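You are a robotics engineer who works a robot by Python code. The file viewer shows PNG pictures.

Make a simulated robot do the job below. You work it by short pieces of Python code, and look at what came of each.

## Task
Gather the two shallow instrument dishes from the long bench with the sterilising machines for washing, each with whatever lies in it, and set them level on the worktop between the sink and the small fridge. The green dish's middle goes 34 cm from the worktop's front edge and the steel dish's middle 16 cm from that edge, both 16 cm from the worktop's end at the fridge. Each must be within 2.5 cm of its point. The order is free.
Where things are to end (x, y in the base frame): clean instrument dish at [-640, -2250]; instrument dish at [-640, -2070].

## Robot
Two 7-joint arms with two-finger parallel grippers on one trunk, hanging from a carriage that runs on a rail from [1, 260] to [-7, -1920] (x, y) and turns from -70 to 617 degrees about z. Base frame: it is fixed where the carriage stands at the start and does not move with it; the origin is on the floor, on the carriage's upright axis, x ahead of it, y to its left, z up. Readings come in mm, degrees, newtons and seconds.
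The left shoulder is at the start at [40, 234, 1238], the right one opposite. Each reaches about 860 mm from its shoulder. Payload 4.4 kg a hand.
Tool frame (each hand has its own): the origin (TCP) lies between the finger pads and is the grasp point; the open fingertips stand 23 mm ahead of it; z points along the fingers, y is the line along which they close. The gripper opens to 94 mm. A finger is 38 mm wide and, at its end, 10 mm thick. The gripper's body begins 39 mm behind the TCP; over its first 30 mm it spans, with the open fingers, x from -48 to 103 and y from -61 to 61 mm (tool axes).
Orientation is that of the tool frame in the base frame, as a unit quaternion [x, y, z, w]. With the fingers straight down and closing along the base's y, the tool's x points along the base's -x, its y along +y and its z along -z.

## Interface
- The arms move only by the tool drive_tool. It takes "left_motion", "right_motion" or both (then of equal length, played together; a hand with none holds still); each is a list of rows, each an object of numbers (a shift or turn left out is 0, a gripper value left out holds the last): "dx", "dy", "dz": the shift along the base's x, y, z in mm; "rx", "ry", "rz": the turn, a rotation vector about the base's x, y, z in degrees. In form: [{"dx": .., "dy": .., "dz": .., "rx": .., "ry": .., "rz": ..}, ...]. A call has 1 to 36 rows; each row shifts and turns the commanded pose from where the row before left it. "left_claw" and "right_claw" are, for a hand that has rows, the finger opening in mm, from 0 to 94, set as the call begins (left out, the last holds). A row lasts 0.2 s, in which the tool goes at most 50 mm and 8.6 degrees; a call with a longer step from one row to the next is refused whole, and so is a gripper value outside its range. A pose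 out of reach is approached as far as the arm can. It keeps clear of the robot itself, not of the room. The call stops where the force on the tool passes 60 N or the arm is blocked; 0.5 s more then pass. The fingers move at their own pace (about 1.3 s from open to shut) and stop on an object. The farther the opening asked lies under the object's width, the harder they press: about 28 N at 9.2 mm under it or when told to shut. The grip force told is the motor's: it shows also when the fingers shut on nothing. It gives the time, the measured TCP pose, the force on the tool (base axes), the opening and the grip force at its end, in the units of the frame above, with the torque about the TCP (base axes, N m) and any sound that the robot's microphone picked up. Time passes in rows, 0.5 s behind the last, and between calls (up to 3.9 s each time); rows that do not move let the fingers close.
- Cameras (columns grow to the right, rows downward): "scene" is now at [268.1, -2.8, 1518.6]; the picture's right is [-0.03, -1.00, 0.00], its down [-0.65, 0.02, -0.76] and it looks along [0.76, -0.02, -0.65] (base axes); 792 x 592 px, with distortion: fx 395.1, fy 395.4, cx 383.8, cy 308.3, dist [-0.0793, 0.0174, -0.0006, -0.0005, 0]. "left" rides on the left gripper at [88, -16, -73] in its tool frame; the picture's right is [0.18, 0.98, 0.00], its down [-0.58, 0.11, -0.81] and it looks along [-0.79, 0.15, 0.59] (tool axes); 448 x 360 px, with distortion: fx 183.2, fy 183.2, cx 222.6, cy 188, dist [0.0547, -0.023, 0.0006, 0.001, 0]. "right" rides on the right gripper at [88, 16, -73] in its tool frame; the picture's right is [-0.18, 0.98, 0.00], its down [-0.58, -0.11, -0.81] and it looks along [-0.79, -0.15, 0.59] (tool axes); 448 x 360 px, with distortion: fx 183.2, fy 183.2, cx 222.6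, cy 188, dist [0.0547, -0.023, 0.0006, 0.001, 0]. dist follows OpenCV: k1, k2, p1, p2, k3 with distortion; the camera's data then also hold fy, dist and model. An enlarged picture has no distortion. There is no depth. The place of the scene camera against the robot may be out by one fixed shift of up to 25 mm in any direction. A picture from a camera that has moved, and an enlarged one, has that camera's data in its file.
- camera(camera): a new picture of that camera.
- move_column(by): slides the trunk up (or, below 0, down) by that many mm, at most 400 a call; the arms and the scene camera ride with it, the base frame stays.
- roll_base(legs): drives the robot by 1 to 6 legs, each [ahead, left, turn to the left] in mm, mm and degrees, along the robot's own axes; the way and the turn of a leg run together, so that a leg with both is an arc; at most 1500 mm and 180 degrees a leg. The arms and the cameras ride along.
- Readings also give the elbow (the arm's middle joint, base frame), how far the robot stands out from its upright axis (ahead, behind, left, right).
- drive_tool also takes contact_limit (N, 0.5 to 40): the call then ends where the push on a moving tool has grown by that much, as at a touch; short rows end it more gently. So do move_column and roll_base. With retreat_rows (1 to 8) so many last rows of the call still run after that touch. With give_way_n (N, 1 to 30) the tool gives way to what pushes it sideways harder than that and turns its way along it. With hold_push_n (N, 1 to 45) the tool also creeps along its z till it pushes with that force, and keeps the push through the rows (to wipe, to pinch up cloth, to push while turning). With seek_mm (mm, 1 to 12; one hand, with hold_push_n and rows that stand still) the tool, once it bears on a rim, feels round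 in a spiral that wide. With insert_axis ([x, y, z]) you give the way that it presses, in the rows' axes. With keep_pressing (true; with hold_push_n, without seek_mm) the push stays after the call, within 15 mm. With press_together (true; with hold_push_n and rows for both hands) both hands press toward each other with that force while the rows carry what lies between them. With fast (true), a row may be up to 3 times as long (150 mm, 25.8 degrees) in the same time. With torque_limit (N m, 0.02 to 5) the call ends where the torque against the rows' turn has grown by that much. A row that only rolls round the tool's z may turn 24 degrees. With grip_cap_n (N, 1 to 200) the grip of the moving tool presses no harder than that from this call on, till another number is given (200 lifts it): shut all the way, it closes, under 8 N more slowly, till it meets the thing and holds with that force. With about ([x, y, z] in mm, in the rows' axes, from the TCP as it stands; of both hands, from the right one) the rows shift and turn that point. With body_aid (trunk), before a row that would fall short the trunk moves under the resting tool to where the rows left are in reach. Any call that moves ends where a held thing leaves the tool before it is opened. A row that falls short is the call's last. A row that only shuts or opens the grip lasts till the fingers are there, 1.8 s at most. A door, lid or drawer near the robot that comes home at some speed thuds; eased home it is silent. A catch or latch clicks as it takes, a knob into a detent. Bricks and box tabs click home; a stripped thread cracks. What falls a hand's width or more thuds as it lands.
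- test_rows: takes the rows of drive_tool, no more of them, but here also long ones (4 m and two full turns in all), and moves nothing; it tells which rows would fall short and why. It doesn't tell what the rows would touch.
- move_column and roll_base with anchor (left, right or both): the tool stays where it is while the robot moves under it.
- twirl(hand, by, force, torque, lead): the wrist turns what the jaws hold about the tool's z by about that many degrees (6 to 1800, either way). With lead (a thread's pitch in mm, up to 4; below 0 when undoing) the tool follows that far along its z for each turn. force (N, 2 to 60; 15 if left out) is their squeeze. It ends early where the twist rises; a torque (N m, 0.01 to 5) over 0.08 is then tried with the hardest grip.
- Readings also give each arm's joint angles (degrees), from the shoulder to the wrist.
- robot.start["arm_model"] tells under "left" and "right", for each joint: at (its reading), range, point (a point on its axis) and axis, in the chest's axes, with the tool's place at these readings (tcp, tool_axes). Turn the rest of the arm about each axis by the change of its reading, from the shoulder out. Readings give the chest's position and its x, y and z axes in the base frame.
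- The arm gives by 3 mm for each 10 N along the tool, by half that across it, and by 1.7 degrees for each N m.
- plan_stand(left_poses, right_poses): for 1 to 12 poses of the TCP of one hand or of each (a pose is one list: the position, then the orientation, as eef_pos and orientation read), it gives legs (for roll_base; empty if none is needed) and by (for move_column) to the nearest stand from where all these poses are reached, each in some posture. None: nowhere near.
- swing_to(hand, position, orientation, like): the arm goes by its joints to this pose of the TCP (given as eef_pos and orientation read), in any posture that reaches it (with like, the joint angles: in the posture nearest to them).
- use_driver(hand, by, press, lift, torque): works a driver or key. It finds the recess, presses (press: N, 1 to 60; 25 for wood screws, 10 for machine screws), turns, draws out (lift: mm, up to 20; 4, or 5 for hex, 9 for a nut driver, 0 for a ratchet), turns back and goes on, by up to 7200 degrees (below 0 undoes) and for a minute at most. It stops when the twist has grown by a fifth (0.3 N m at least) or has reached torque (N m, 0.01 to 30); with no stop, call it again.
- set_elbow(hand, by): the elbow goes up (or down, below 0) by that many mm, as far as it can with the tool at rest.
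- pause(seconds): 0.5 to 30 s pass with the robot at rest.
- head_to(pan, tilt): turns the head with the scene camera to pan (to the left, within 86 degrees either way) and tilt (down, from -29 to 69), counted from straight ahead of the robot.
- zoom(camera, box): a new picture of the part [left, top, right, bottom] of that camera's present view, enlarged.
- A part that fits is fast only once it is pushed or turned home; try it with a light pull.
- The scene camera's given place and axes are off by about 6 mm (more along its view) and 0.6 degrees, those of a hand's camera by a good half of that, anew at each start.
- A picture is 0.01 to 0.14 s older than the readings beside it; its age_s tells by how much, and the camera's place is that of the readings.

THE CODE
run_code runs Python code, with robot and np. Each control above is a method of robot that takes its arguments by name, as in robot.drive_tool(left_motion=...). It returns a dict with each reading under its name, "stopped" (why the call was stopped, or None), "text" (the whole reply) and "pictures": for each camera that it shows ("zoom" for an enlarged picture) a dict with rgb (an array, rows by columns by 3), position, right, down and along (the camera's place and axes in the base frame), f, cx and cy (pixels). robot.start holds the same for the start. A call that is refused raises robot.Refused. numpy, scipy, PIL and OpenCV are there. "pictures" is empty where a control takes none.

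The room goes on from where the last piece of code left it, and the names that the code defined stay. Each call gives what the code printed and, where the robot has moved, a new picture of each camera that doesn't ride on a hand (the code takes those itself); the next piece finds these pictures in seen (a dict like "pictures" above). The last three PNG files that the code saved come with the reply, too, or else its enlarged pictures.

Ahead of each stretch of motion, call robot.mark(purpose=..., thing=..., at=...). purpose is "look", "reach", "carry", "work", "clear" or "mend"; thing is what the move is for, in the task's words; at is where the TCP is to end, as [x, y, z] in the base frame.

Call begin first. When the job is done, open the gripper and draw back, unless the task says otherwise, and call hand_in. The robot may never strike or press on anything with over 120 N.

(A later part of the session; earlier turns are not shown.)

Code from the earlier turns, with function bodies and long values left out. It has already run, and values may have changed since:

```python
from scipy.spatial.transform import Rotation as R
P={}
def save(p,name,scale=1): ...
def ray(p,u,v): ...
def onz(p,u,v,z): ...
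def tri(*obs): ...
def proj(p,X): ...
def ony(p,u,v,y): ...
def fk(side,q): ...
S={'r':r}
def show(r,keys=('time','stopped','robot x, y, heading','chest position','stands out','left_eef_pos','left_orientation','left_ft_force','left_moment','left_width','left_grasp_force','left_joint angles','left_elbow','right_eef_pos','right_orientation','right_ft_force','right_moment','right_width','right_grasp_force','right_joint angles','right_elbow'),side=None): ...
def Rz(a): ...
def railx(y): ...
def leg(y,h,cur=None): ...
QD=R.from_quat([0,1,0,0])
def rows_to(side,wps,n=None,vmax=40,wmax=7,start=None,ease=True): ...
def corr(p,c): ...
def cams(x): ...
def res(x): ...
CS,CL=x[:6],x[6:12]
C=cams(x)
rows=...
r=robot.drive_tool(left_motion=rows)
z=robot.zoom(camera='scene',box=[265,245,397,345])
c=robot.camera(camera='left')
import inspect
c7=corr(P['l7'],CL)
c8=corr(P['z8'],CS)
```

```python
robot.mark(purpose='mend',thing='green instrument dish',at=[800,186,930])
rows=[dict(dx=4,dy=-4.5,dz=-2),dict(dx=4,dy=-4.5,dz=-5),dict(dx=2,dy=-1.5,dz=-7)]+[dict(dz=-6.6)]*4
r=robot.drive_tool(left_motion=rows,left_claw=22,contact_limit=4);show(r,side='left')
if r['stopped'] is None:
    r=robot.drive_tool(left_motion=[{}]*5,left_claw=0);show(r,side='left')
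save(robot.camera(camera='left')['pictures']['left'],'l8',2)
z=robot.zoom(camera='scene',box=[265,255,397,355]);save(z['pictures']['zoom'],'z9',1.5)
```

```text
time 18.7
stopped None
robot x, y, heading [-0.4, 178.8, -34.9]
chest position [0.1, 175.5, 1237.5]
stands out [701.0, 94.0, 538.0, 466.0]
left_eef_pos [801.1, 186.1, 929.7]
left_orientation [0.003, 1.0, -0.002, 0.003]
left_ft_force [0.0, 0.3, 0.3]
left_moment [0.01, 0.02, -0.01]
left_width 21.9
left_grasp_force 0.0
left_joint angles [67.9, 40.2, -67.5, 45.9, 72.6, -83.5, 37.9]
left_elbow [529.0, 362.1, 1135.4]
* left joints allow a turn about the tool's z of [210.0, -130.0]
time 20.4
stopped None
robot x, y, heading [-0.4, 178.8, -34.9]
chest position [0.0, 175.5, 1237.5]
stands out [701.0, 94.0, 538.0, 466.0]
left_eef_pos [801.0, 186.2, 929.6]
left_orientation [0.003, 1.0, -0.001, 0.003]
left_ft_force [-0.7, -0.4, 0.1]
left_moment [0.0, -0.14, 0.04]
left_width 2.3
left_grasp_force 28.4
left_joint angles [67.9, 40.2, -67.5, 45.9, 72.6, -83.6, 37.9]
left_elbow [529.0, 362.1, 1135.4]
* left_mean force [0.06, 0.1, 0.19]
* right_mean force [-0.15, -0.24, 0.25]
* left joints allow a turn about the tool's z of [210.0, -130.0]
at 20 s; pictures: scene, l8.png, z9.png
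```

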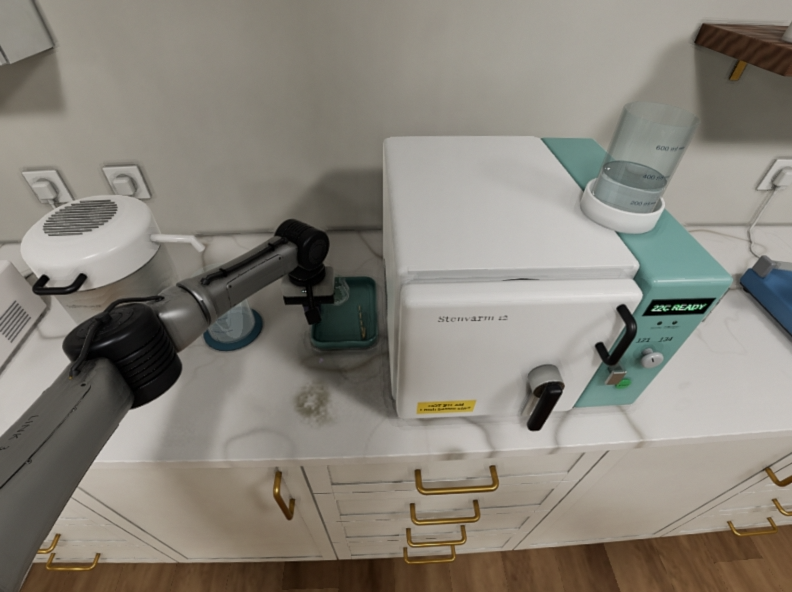

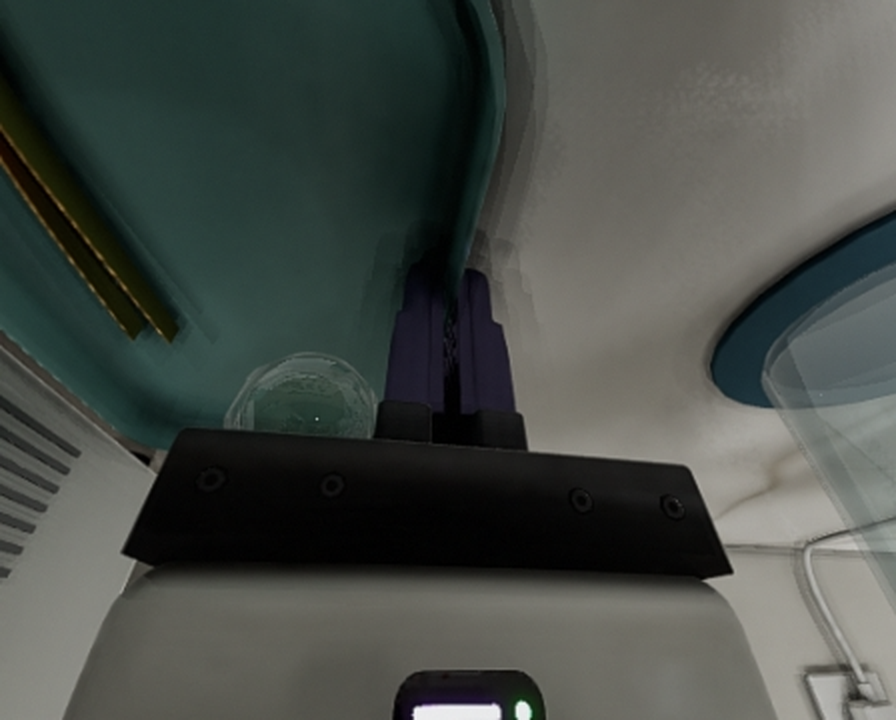

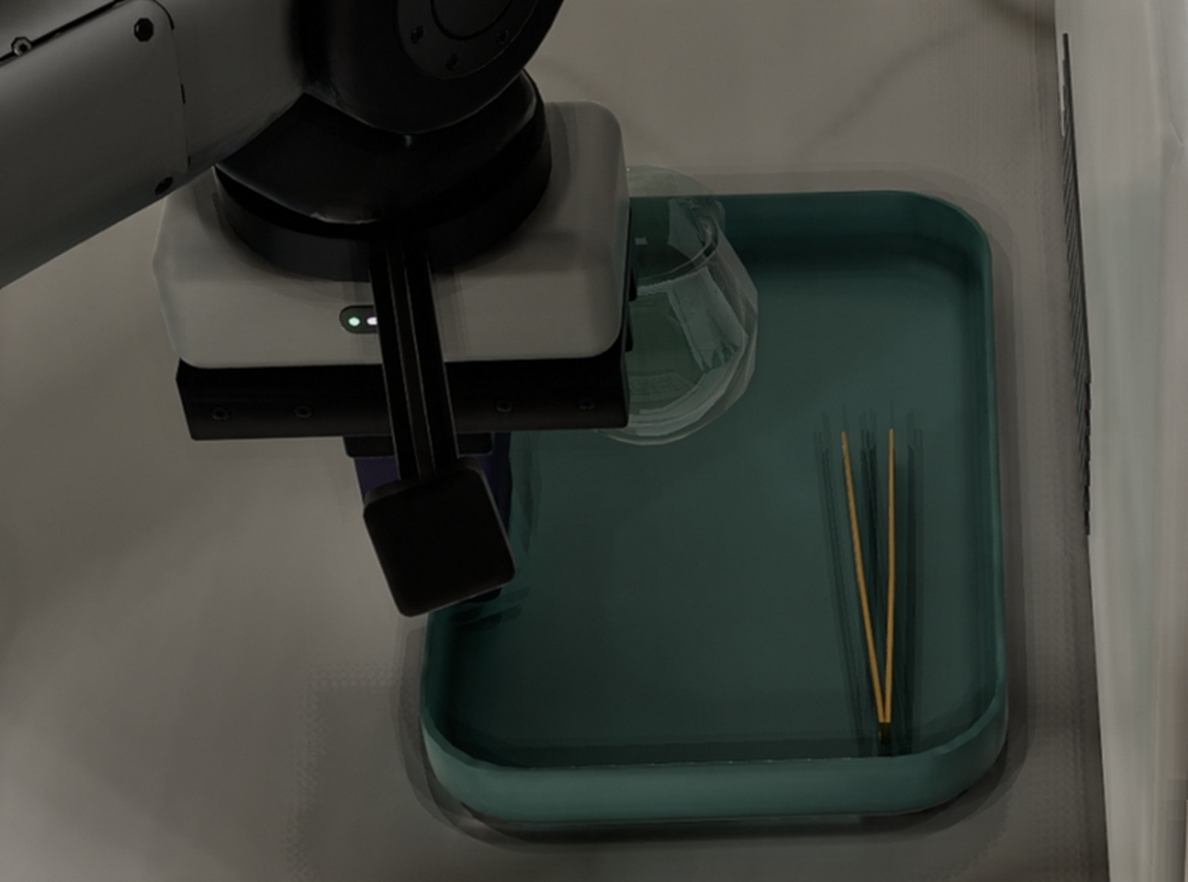

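```python
G0=(np.array(S['r']['left_eef_pos']),R.from_quat(S['r']['left_orientation']))
robot.mark(purpose='carry',thing='green instrument dish',at=[801,188,958])
rows=[dict(dz=2),dict(dz=4),dict(dz=6),dict(dz=7,dy=1),dict(dz=6,dy=1),dict(dz=3)]
r=robot.drive_tool(left_motion=rows,left_claw=0);show(r,side='left')
save(robot.camera(camera='left')['pictures']['left'],'l9',2)
z=robot.zoom(camera='scene',box=[265,255,397,355]);save(z['pictures']['zoom'],'z10',1.5)
```

```text
time 21.9
stopped None
robot x, y, heading [-0.4, 178.8, -34.9]
chest position [-0.1, 175.5, 1237.5]
stands out [699.0, 94.0, 544.0, 466.0]
left_eef_pos [800.3, 187.9, 958.4]
left_orientation [0.003, 1.0, 0.0, 0.001]
left_ft_force [0.4, -1.0, -0.6]
left_moment [0.08, 0.06, -0.02]
left_width 2.3
left_grasp_force 28.2
left_joint angles [69.6, 42.0, -66.8, 49.3, 72.5, -86.8, 39.2]
left_elbow [529.4, 372.1, 1147.1]
* left joints allow a turn about the tool's z of [210.0, -130.0]
at 22 s; pictures: scene, l9.png, z10.png
```

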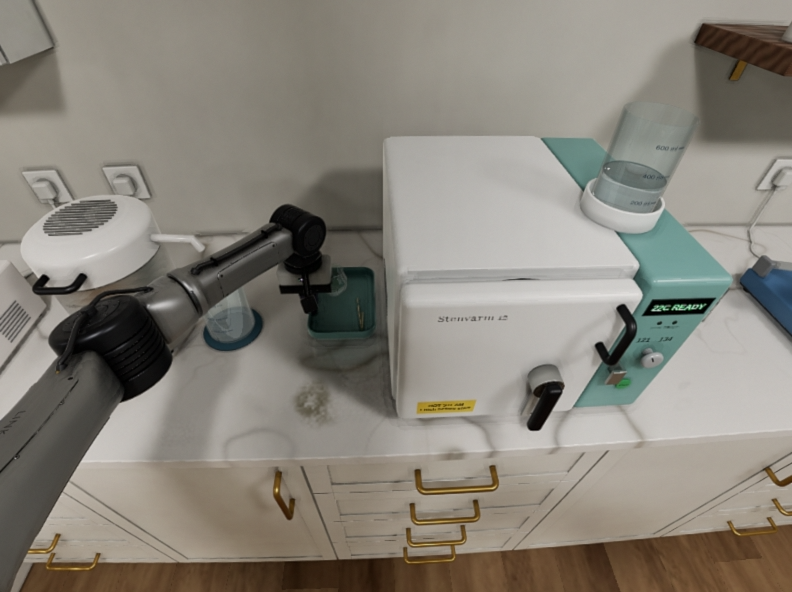

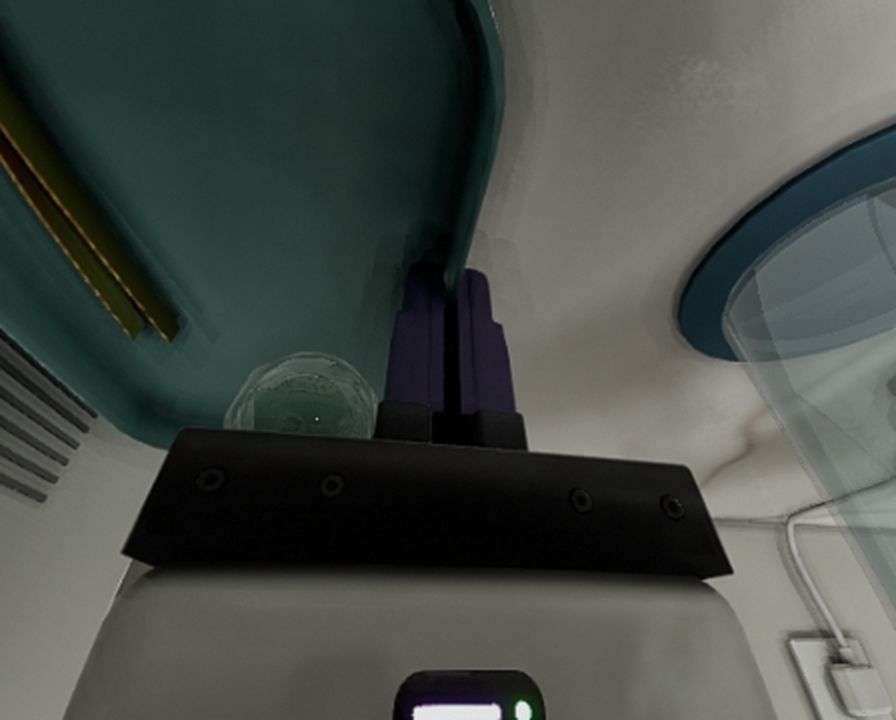

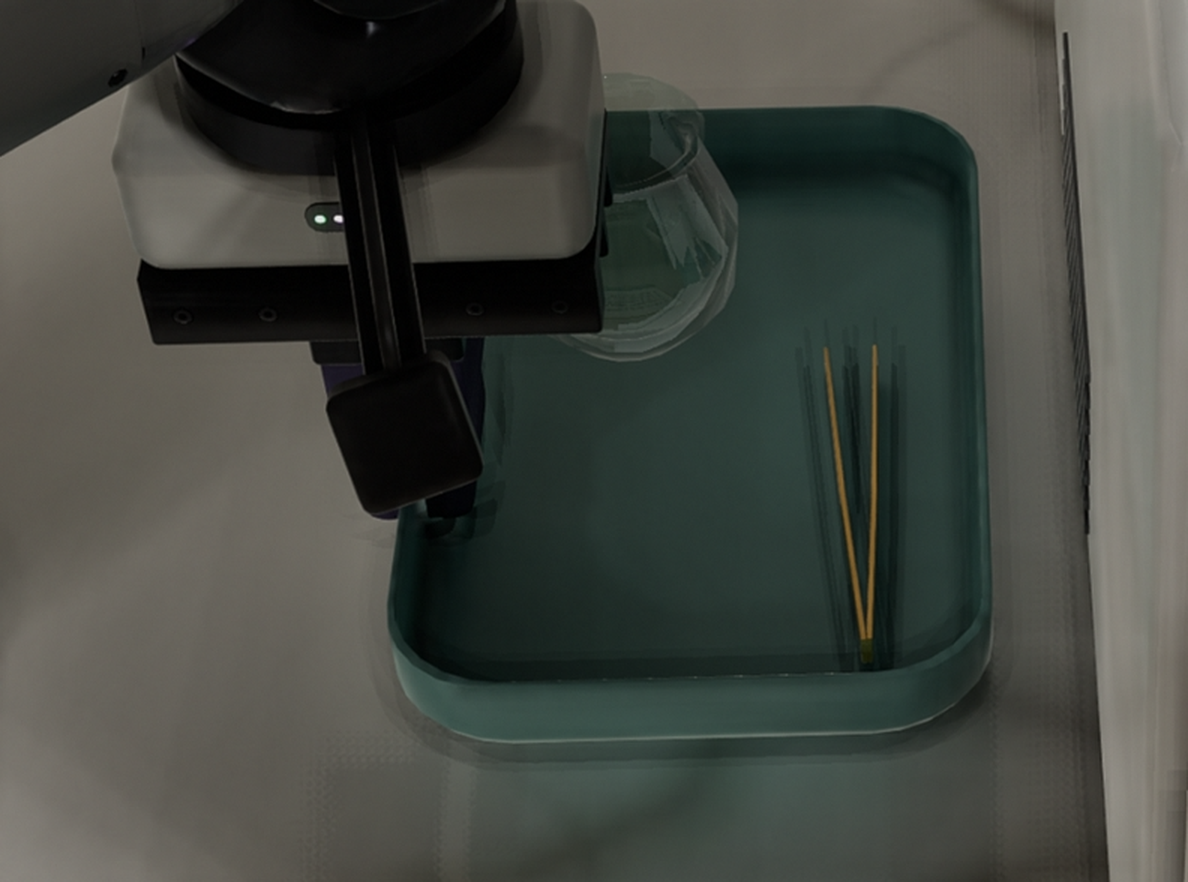

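```python
print('lever',tri((corr(P['s0'],CS),492,500),(corr(P['s3'],CS),535,426),(corr(P['l1'],CL),152/2,312/2)))
print('bar',tri((corr(P['s0'],CS),583,400),(corr(P['s3'],CS),633,322)))
rows=rows_to('left',[([740,203,995],QD),([610,235,1015],QD),([462,337,1020],QD)],vmax=30)
t=robot.test_rows(left_motion=rows)['text'];print(len(rows),t)
if 'every row' in t:
    robot.mark(purpose='carry',thing='green instrument dish',at=[462,337,1020])
    r=robot.drive_tool(left_motion=rows,left_claw=0);show(r)
    save(robot.camera(camera='left')['pictures']['left'],'l10',2)
```

```text
lever (array([ 509.9, -172.7,  955.3]), [1.0, 1.1, 0.2])
bar (array([ 514.1, -225.9, 1181.1]), [0.9, 0.9])
15 every row is in reach
time 25.5
stopped None
robot x, y, heading [-0.4, 178.8, -34.9]
chest position [-0.4, 175.5, 1240.6]
stands out [436.0, 94.0, 682.0, 466.0]
left_eef_pos [462.4, 336.3, 1021.0]
left_orientation [-0.001, 1.0, 0.002, 0.003]
left_ft_force [-0.1, 0.0, -1.8]
left_moment [0.09, 0.03, -0.02]
left_width 2.3
left_grasp_force 27.2
left_joint angles [51.3, 94.1, -65.6, 140.3, 80.3, -79.1, 82.7]
left_elbow [388.9, 650.0, 1250.0]
right_eef_pos [183.9, -74.1, 1120.3]
right_orientation [0.299, 0.954, 0.0, 0.0]
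right_ft_force [-0.5, 0.1, 0.4]
right_moment [0.02, -0.02, -0.02]
right_width 94.0
right_grasp_force 0.1
right_joint angles [71.2, 28.3, -61.4, 142.2, -85.0, 114.8, -69.1]
right_elbow [82.5, -354.7, 1145.3]
* left joints allow a turn about the tool's z of [250.0, -90.0]
at 25 s; pictures: scene, l10.png
```

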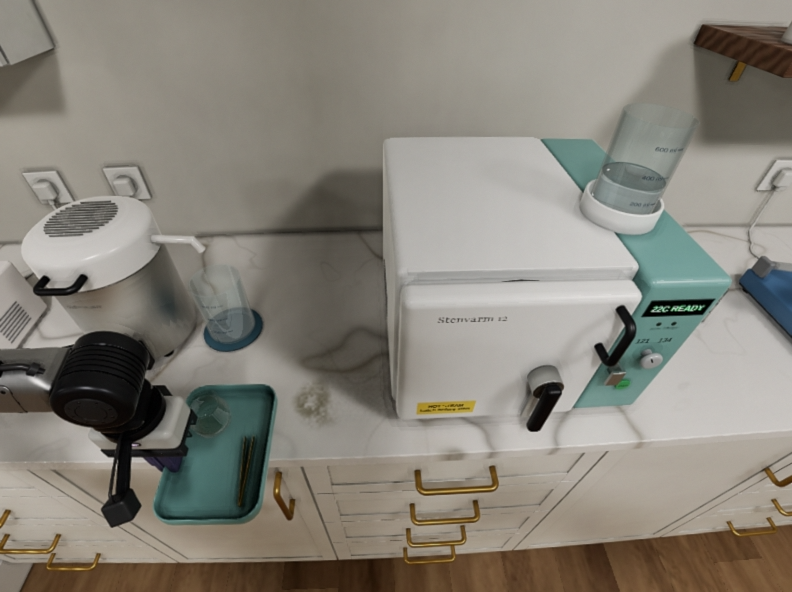

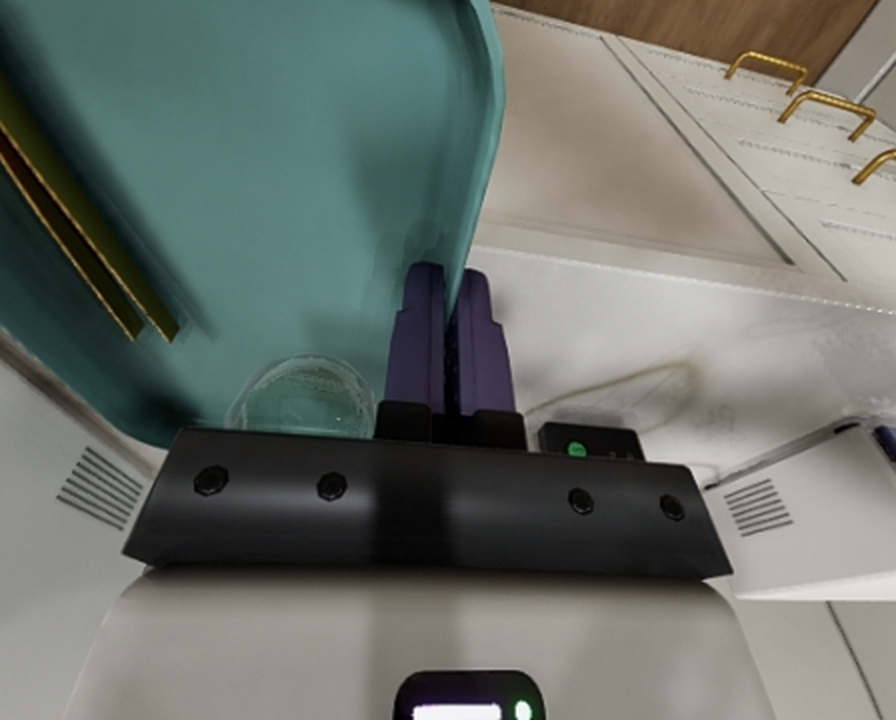

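```python
cz=corr(P['z2b'],CS);cz1=corr(P['z1'],CS)
print('steel',[onz(cz,u,v,925) for u,v in [(300,341),(470,346),(270,335),(495,338),(310,296),(495,300),(511,308)]])
print('bath',tri((cz1,258,235),(cz,132,282)),tri((cz1,320,427),(cz,241,475)))
cg=corr(P['z2'],CS)
for zz in (860,870,880,890):print(zz,[onz(cg,u,v,zz) for u,v in [(513,359),(317,207)]])
print('bench far end',[onz(cz,u,v,900) for u,v in [(632,194),(60,182)]])
# test right-hand reach in the robot's present frame
def here(p,yaw,stand):
    x0,y0,h0=S['r']['robot x, y, heading']
    q=Rz(-stand[1]).apply(np.array(p,float)-[railx(stand[0]),stand[0],0])
    return Rz(h0).apply(q)+[x0,y0,0],Rz(yaw-stand[1]+h0)*QD
for st in [(-1740,0),(-1700,0),(-1740,5)]:
    rows=rows_to('right',[here([600,-1985,1010],0,st),here([610,-1985,930],0,st)])
    print(st,robot.test_rows(right_motion=rows)['text'])
```

```text
steel [array([  666.4, -1886.9,   925. ]), array([  526.8, -1886. ,   925. ]), array([  694.6, -1899.7,   925. ]), array([  510.1, -1907.3,   925. ]), array([  687.4, -2003.6,   925. ]), array([  527.7, -2005.7,   925. ]), array([  510.4, -1985.3,   925. ])]
bath (array([  695.2, -1598.4,  1065.2]), [1.2, 1.2]) (array([  609.1, -1517.7,   961.5]), [1.8, 1.8])
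860 [array([ -883.9, -2000.8,   860. ]), array([ -891.9, -2661.8,   860. ])]
870 [array([ -868.5, -1973.1,   870. ]), array([ -876.4, -2624.4,   870. ])]
880 [array([ -853.1, -1945.5,   880. ]), array([ -860.9, -2587.1,   880. ])]
890 [array([ -837.7, -1917.8,   890. ]), array([ -845.3, -2549.7,   890. ])]
bench far end [array([  464.4, -2438.3,   900. ]), array([ 1060.8, -2434.1,   900. ])]
(-1740, 0) every row is in reach
(-1700, 0) every row is in reach
(-1740, 5) every row is in reach
at 25 s; pictures: scene
```

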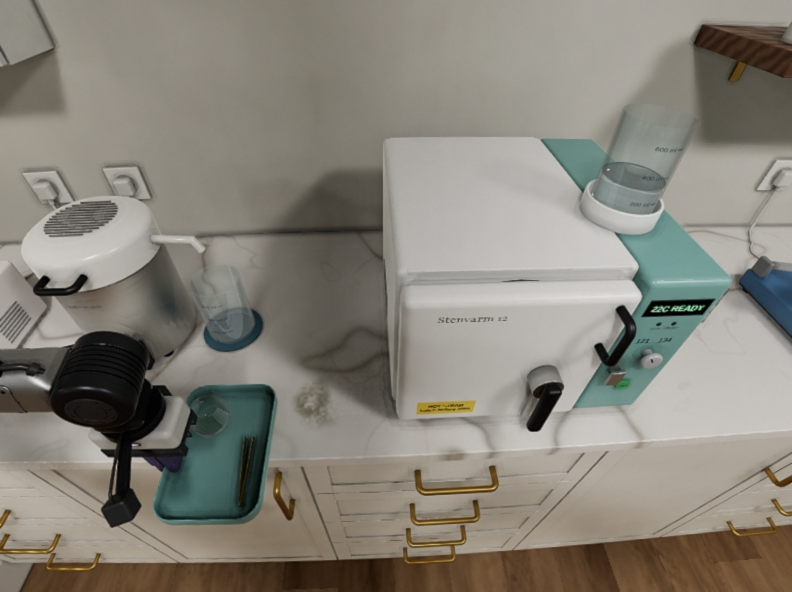

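```python
L1=leg(-265,0);L2=leg(-1750,0,cur=(railx(-265),-265,0));print(L1,L2)
robot.mark(purpose='reach',thing='steel instrument dish',at=[602,-2005,930])
r=robot.head_to(pan=-18,tilt=52);print(r['left_width'],r['left_grasp_force'])
r=robot.roll_base(legs=[L1,L2]);show(r)
save(robot.camera(camera='left')['pictures']['left'],'l11',2)
save(robot.camera(camera='right')['pictures']['right'],'r1',2)
```

```text
[134.65348594764694, -430.1529560169743, 34.9] [-5.44954128440367, -1485.0, 0.0]
2.3 27.7
time 36.9
stopped None
robot x, y, heading [-5.5, -1753.6, 0.6]
chest position [-6.6, -1754.6, 1238.8]
stands out [435.0, 94.0, 682.0, 466.0]
left_eef_pos [276.8, -1356.2, 1019.4]
left_orientation [-0.306, 0.952, 0.002, 0.002]
left_ft_force [0.2, 0.2, -0.8]
left_moment [0.07, 0.11, -0.05]
left_width 2.3
left_grasp_force 27.9
left_joint angles [51.3, 94.1, -65.6, 140.2, 80.3, -79.1, 82.7]
left_elbow [35.5, -1144.6, 1251.7]
right_eef_pos [287.0, -1854.1, 1121.8]
right_orientation [-0.005, 1.0, 0.0, 0.0]
right_ft_force [0.8, 0.7, 0.1]
right_moment [0.03, -0.02, 0.0]
right_width 94.0
right_grasp_force 0.1
right_joint angles [71.2, 28.3, -61.4, 142.2, -85.0, 114.8, -69.1]
right_elbow [368.0, -2141.1, 1144.4]
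at 37 s; pictures: scene, l11.png, r1.png
```

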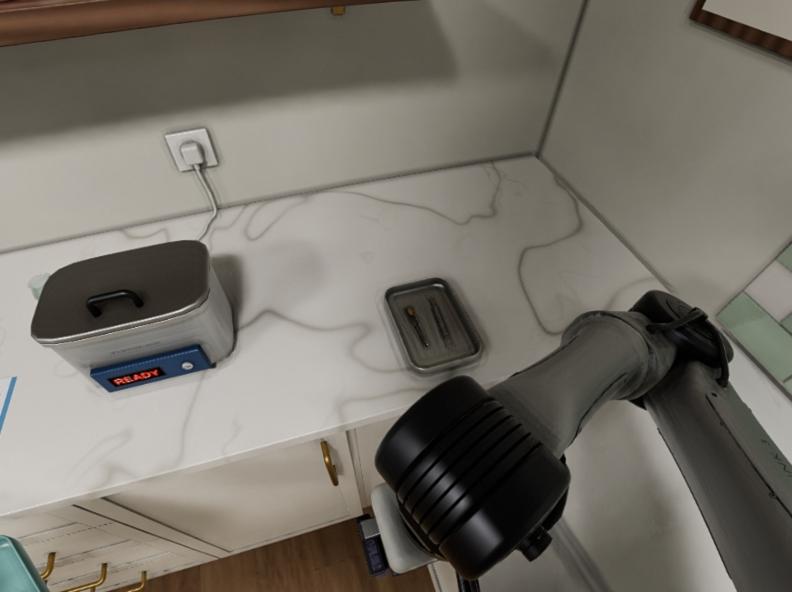

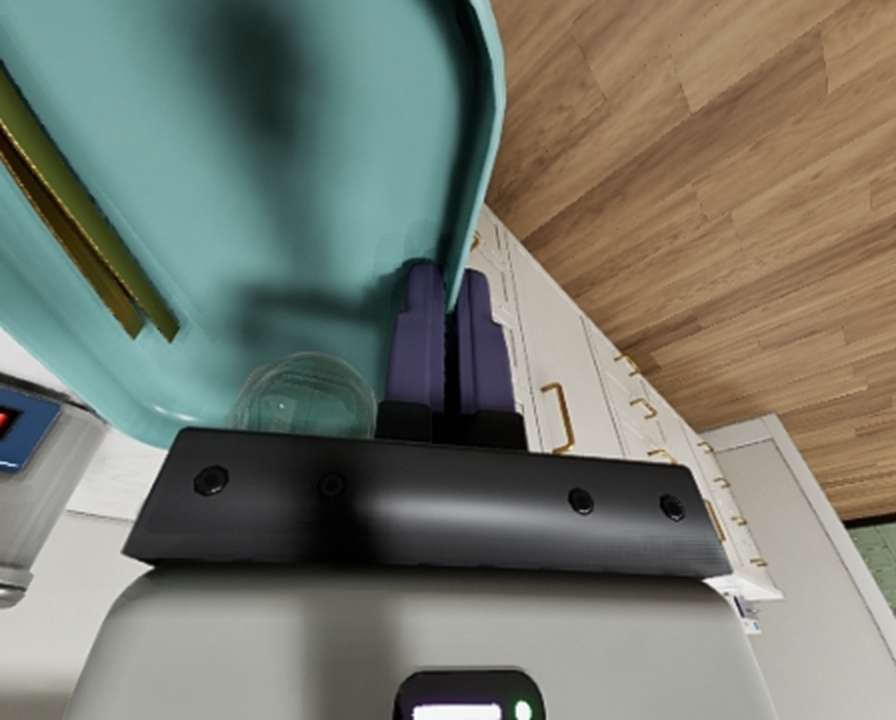

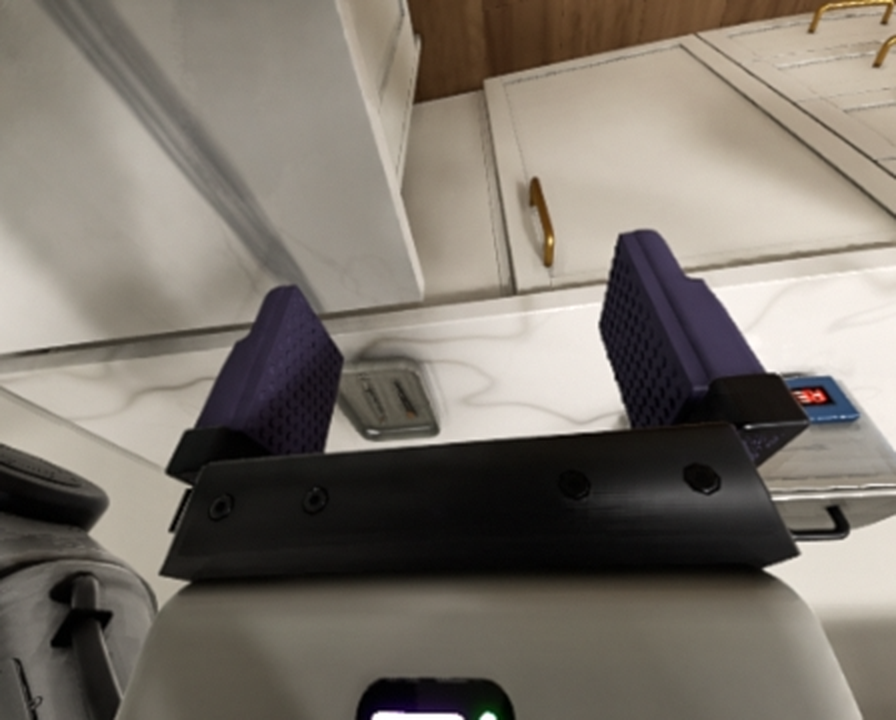

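```python
P['s5']=seen['scene']
z=robot.zoom(camera='scene',box=[355,268,511,385]);save(z['pictures']['zoom'],'z11',1.5)
z=robot.zoom(camera='right',box=[155,165,235,229]);save(z['pictures']['zoom'],'zr1',2)
```

```text
at 37 s; pictures: z11.png, zr1.png
```

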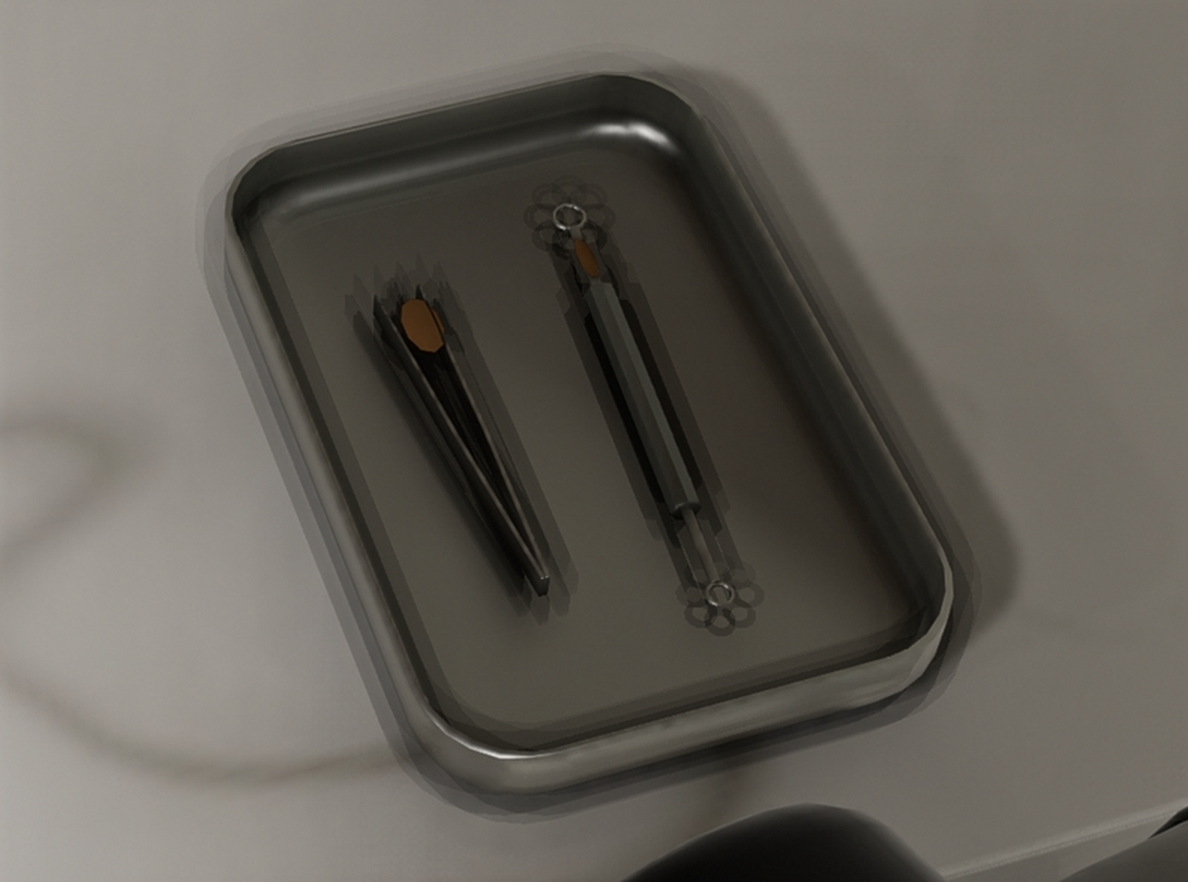

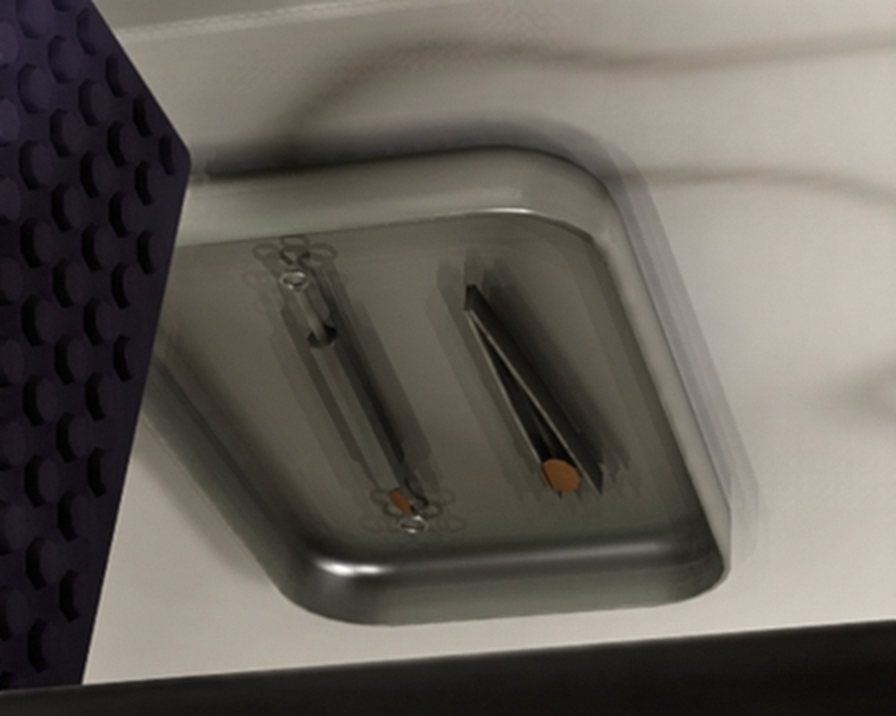

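```python
c=corr(P['z11'],CS);cr=P['zr1']
print(tri((c,569/1.5,216/1.5),(cr,413/2,525/2)),tri((c,719/1.5,594/1.5),(cr,293/2,281/2)),tri((c,421/1.5,325/1.5),(cr,560/2,475/2)))
for zz in (920,925,930):
    print(zz,'right wall',[onz(c,u/1.5,v/1.5,zz) for u,v in [(708,125),(940,545)]],'left',[onz(c,u/1.5,v/1.5,zz) for u,v in [(239,243),(422,692)]],'far',[onz(c,u/1.5,v/1.5,zz) for u,v in [(300,141),(580,77)]],'near',[onz(c,u/1.5,v/1.5,zz) for u,v in [(550,754),(880,660)]])
    print('    hand', [onz(cr,u/2,v/2,zz) for u,v in [(200,243),(480,213),(608,262),(718,540),(400,624),(650,605),(280,585),(150,420)]])
print('bath corner',[onz(corr(P['s5'],CS),u,v,zz) for u,v,zz in [(208,295,1040),(207,243,1040),(215,365,925)]])
rows=rows_to('right',[([470,-1950,1075],QD),([590,-2003,1000],QD),([615,-2003,930],QD)])
print(robot.test_rows(right_motion=rows)['text'])
```

```text
(array([  683.2, -2023.7,   912.3]), [0.9, 0.9]) (array([  565.1, -2014.7,   912.8]), [0.6, 0.6]) (array([  658.7, -1974.5,   915.4]), [0.6, 0.6])
920 right wall [array([  695.5, -2067.5,   920. ]), array([  558.2, -2067.2,   920. ])] left [array([  693.7, -1938.6,   920. ]), array([  556.8, -1938.3,   920. ])] far [array([  721.7, -1964.1,   920. ]), array([  721.2, -2041.9,   920. ])] near [array([  533.5, -1960. ,   920. ]), array([  533.9, -2040.3,   920. ])]
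    hand [array([  538.4, -2024.8,   920. ]), array([  538.9, -1960.5,   920. ]), array([  561.4, -1937.2,   920. ]), array([  693. , -1937.6,   920. ]), array([  726.9, -2040. ,   920. ]), array([  727.9, -1964.6,   920. ]), array([  697., -2066.,   920.]), array([  606.4, -2066.1,   920. ])]
925 right wall [array([  691.5, -2065.1,   925. ]), array([  555.5, -2064.8,   925. ])] left [array([  689.8, -1937.3,   925. ]), array([  554.1, -1937. ,   925. ])] far [array([  717.5, -1962.6,   925. ]), array([  717. , -2039.7,   925. ])] near [array([  531. , -1958.5,   925. ]), array([  531.4, -2038.1,   925. ])]
    hand [array([  532.2, -2021.4,   925. ]), array([  532.7, -1958.2,   925. ]), array([  554.8, -1935.4,   925. ]), array([  684. , -1935.8,   925. ]), array([  717.2, -2036.3,   925. ]), array([  718.3, -1962.3,   925. ]), array([  687.9, -2061.9,   925. ]), array([  599. , -2061.9,   925. ])]
930 right wall [array([  687.6, -2062.7,   930. ]), array([  552.7, -2062.4,   930. ])] left [array([  685.9, -1936. ,   930. ]), array([  551.4, -1935.7,   930. ])] far [array([  713.4, -1961.1,   930. ]), array([  712.9, -2037.6,   930. ])] near [array([  528.4, -1957.1,   930. ]), array([  528.8, -2036. ,   930. ])]
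    hand [array([  526.1, -2018. ,   930. ]), array([  526.5, -1956. ,   930. ]), array([  548.2, -1933.6,   930. ]), array([  675., -1934.,   930.]), array([  707.6, -2032.6,   930. ]), array([  708.7, -1960. ,   930. ]), array([  678.8, -2057.7,   930. ]), array([  591.6, -2057.8,   930. ])]
bath corner [array([  690.1, -1651.7,  1040. ]), array([  811.8, -1653.2,  1040. ]), array([  641.2, -1622.5,   925. ])]
every row is in reach
at 37 s; pictures: scene
```

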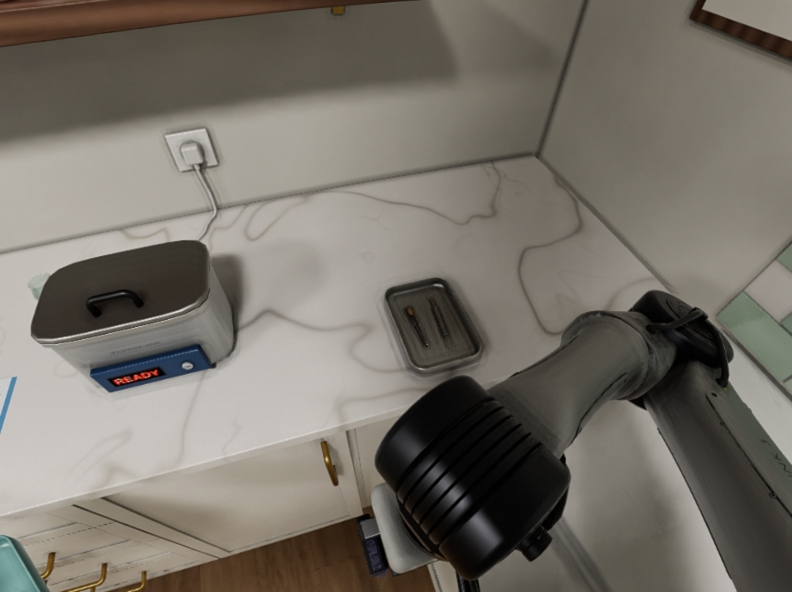

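```python
t=robot.test_rows(right_motion=rows_to('right',[([470,-1985,1075],QD),([605,-2060,1005],QD),([624,-2063,968],QD),([624,-2063,928],QD)]))['text'];print(t)
if 'every row' in t:
    robot.mark(purpose='reach',thing='steel instrument dish',at=[624,-2063,930])
    rows=rows_to('right',[([470,-1985,1075],QD),([605,-2060,1005],QD),([624,-2063,968],QD)])
    r=robot.drive_tool(right_motion=rows,right_claw=26);show(r)
    save(robot.camera(camera='right')['pictures']['right'],'r2',2)
    z=robot.zoom(camera='scene',box=[365,258,521,385]);save(z['pictures']['zoom'],'z12',1.5)
```

```text
every row is in reach
time 40.3
stopped None
robot x, y, heading [-5.4, -1753.8, 0.6]
chest position [-6.1, -1754.8, 1238.5]
stands out [681.0, 94.0, 682.0, 529.0]
left_eef_pos [277.0, -1357.1, 1021.2]
left_orientation [-0.306, 0.952, 0.002, 0.002]
left_ft_force [0.7, -0.2, -1.9]
left_moment [0.06, 0.08, 0.01]
left_width 2.3
left_grasp_force 27.8
left_joint angles [51.3, 94.1, -65.5, 140.3, 80.4, -79.1, 82.7]
left_elbow [35.5, -1144.6, 1251.7]
right_eef_pos [625.5, -2064.1, 967.4]
right_orientation [0.001, 1.0, 0.002, 0.001]
right_ft_force [0.5, 0.1, 0.4]
right_moment [-0.04, 0.0, 0.0]
right_width 25.5
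right_grasp_force 0.2
right_joint angles [72.1, 40.2, -76.7, 71.7, -103.3, 87.0, -149.1]
right_elbow [333.3, -2205.6, 1154.4]
* right joints allow a turn about the tool's z of [340.0, -20.0]
at 40 s; pictures: scene, r2.png, z12.png
```

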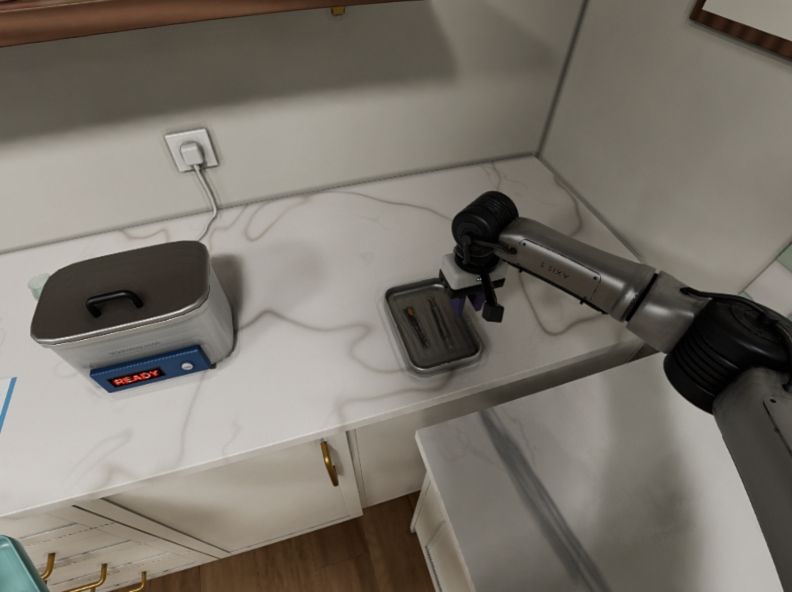

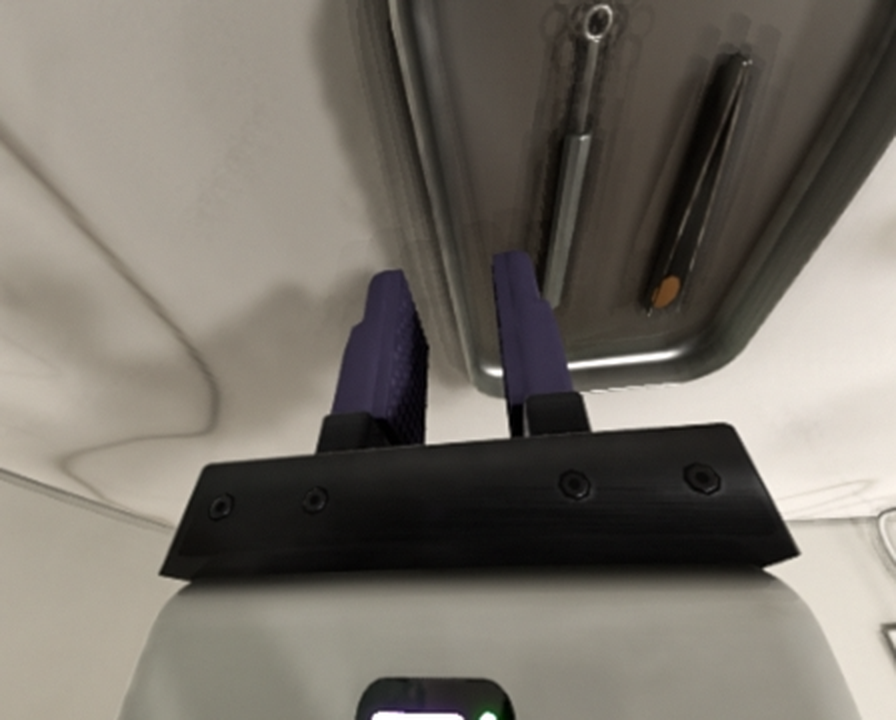

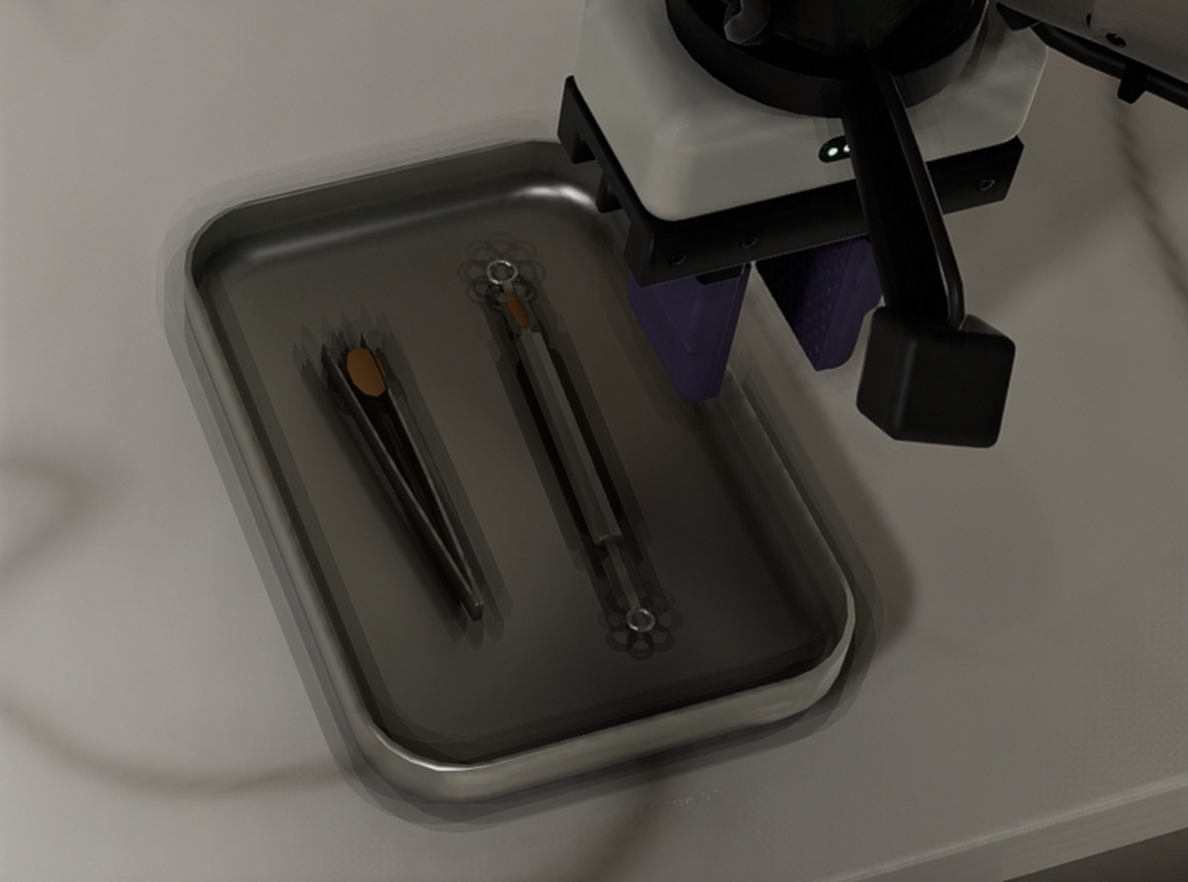

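```python
P['s6']=seen['scene']
p2=P['r2'];c12=corr(P['z12'],CS)
r=S['r'];p0=np.array(r['right_eef_pos']);R0=R.from_quat(r['right_orientation'])
for t in ([17,12.75,23],[17,-12.75,23]):
    X=p0+R0.apply(t);print(X,proj(p2,X)*2,proj(c12,X)*1.5)
print(tri((c,719/1.5,594/1.5),(cr,293/2,281/2),(p2,599/2,22/2)),tri((cr,293/2,281/2),(p2,599/2,22/2)),tri((c,421/1.5,325/1.5),(p2,667/2,291/2)),tri((cr,560/2,475/2),(p2,667/2,291/2)))
for zz in (920,925,930):print(zz,[onz(p2,u/2,v/2,zz) for u,v in [(394,30),(425,170),(472,370),(620,389),(800,262)]])
print('sink corner',tri((corr(P['s6'],CS),416,431),(P['r1'],424/2,302/2)))
```

```text
[  608.6 -2051.2   944.4] [[473.5 261.3]] [[718.2 379.2]]
[  608.5 -2076.7   944.3] [[392.8 273.9]] [[808.8 356.5]]
(array([  567.2, -2014.8,   911.9]), [1.8, 0.5, 2.2]) (array([  568.3, -2014.3,   911.4]), [1.2, 1.2]) (array([  658.3, -1974.8,   917.4]), [0.8, 0.8]) (array([  660.5, -1974. ,   915.1]), [0.8, 0.8])
920 [array([  559.4, -2063. ,   920. ]), array([  591.1, -2062.9,   920. ]), array([  695. , -2061.5,   920. ]), array([  728.8, -1981.2,   920. ]), array([  651.4, -1931.9,   920. ])]
925 [array([  558.5, -2062.3,   925. ]), array([  588.9, -2062.3,   925. ]), array([  688.4, -2060.9,   925. ]), array([  720.8, -1984. ,   925. ]), array([  646.7, -1936.7,   925. ])]
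930 [array([  557.6, -2061.6,   930. ]), array([  586.7, -2061.6,   930. ]), array([  681.8, -2060.3,   930. ]), array([  712.8, -1986.7,   930. ]), array([  641.9, -1941.6,   930. ])]
sink corner (array([  438.9, -1903.5,   922.3]), [0.8, 0.8])
at 40 s; pictures: none, as the robot has not moved
```

```python
robot.mark(purpose='reach',thing='steel instrument dish',at=[624,-2064,930])
r=robot.drive_tool(right_motion=[dict(dx=-0.2,dz=-7.6)]*5,contact_limit=4);show(r,side='right')
if r['stopped'] is None:
    r=robot.drive_tool(right_motion=[{}]*5,right_claw=0);show(r,side='right')
print(r['left_width'],r['left_grasp_force'])
save(robot.camera(camera='right')['pictures']['right'],'r3',2)
z=robot.zoom(camera='scene',box=[365,258,521,385]);save(z['pictures']['zoom'],'z13',1.5)
```

```text
time 42.2
stopped None
robot x, y, heading [-5.4, -1753.8, 0.6]
chest position [-6.2, -1754.7, 1238.5]
stands out [679.0, 94.0, 682.0, 523.0]
right_eef_pos [623.8, -2064.1, 929.9]
right_orientation [0.0, 1.0, 0.002, 0.001]
right_ft_force [-0.8, 0.3, 0.1]
right_moment [-0.03, 0.04, 0.0]
right_width 25.5
right_grasp_force 0.1
right_joint angles [69.1, 39.3, -77.6, 69.7, -104.6, 83.3, -149.9]
right_elbow [330.0, -2200.5, 1134.3]
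* right joints allow a turn about the tool's z of [330.0, -20.0]
time 43.8
stopped None
robot x, y, heading [-5.4, -1753.8, 0.6]
chest position [-6.1, -1754.7, 1238.5]
stands out [679.0, 94.0, 682.0, 523.0]
right_eef_pos [623.9, -2064.2, 930.0]
right_orientation [0.001, 1.0, 0.001, 0.001]
right_ft_force [0.1, 0.3, -0.2]
right_moment [-0.04, -0.15, -0.03]
right_width 2.5
right_grasp_force 27.9
right_joint angles [69.1, 39.3, -77.6, 69.7, -104.6, 83.3, -149.8]
right_elbow [330.0, -2200.5, 1134.3]
* left_mean force [0.05, 0.2, -1.66]
* right_mean force [0.01, -0.06, 0.23]
* right joints allow a turn about the tool's z of [330.0, -20.0]
2.3 27.9
at 44 s; pictures: scene, r3.png, z13.png
```

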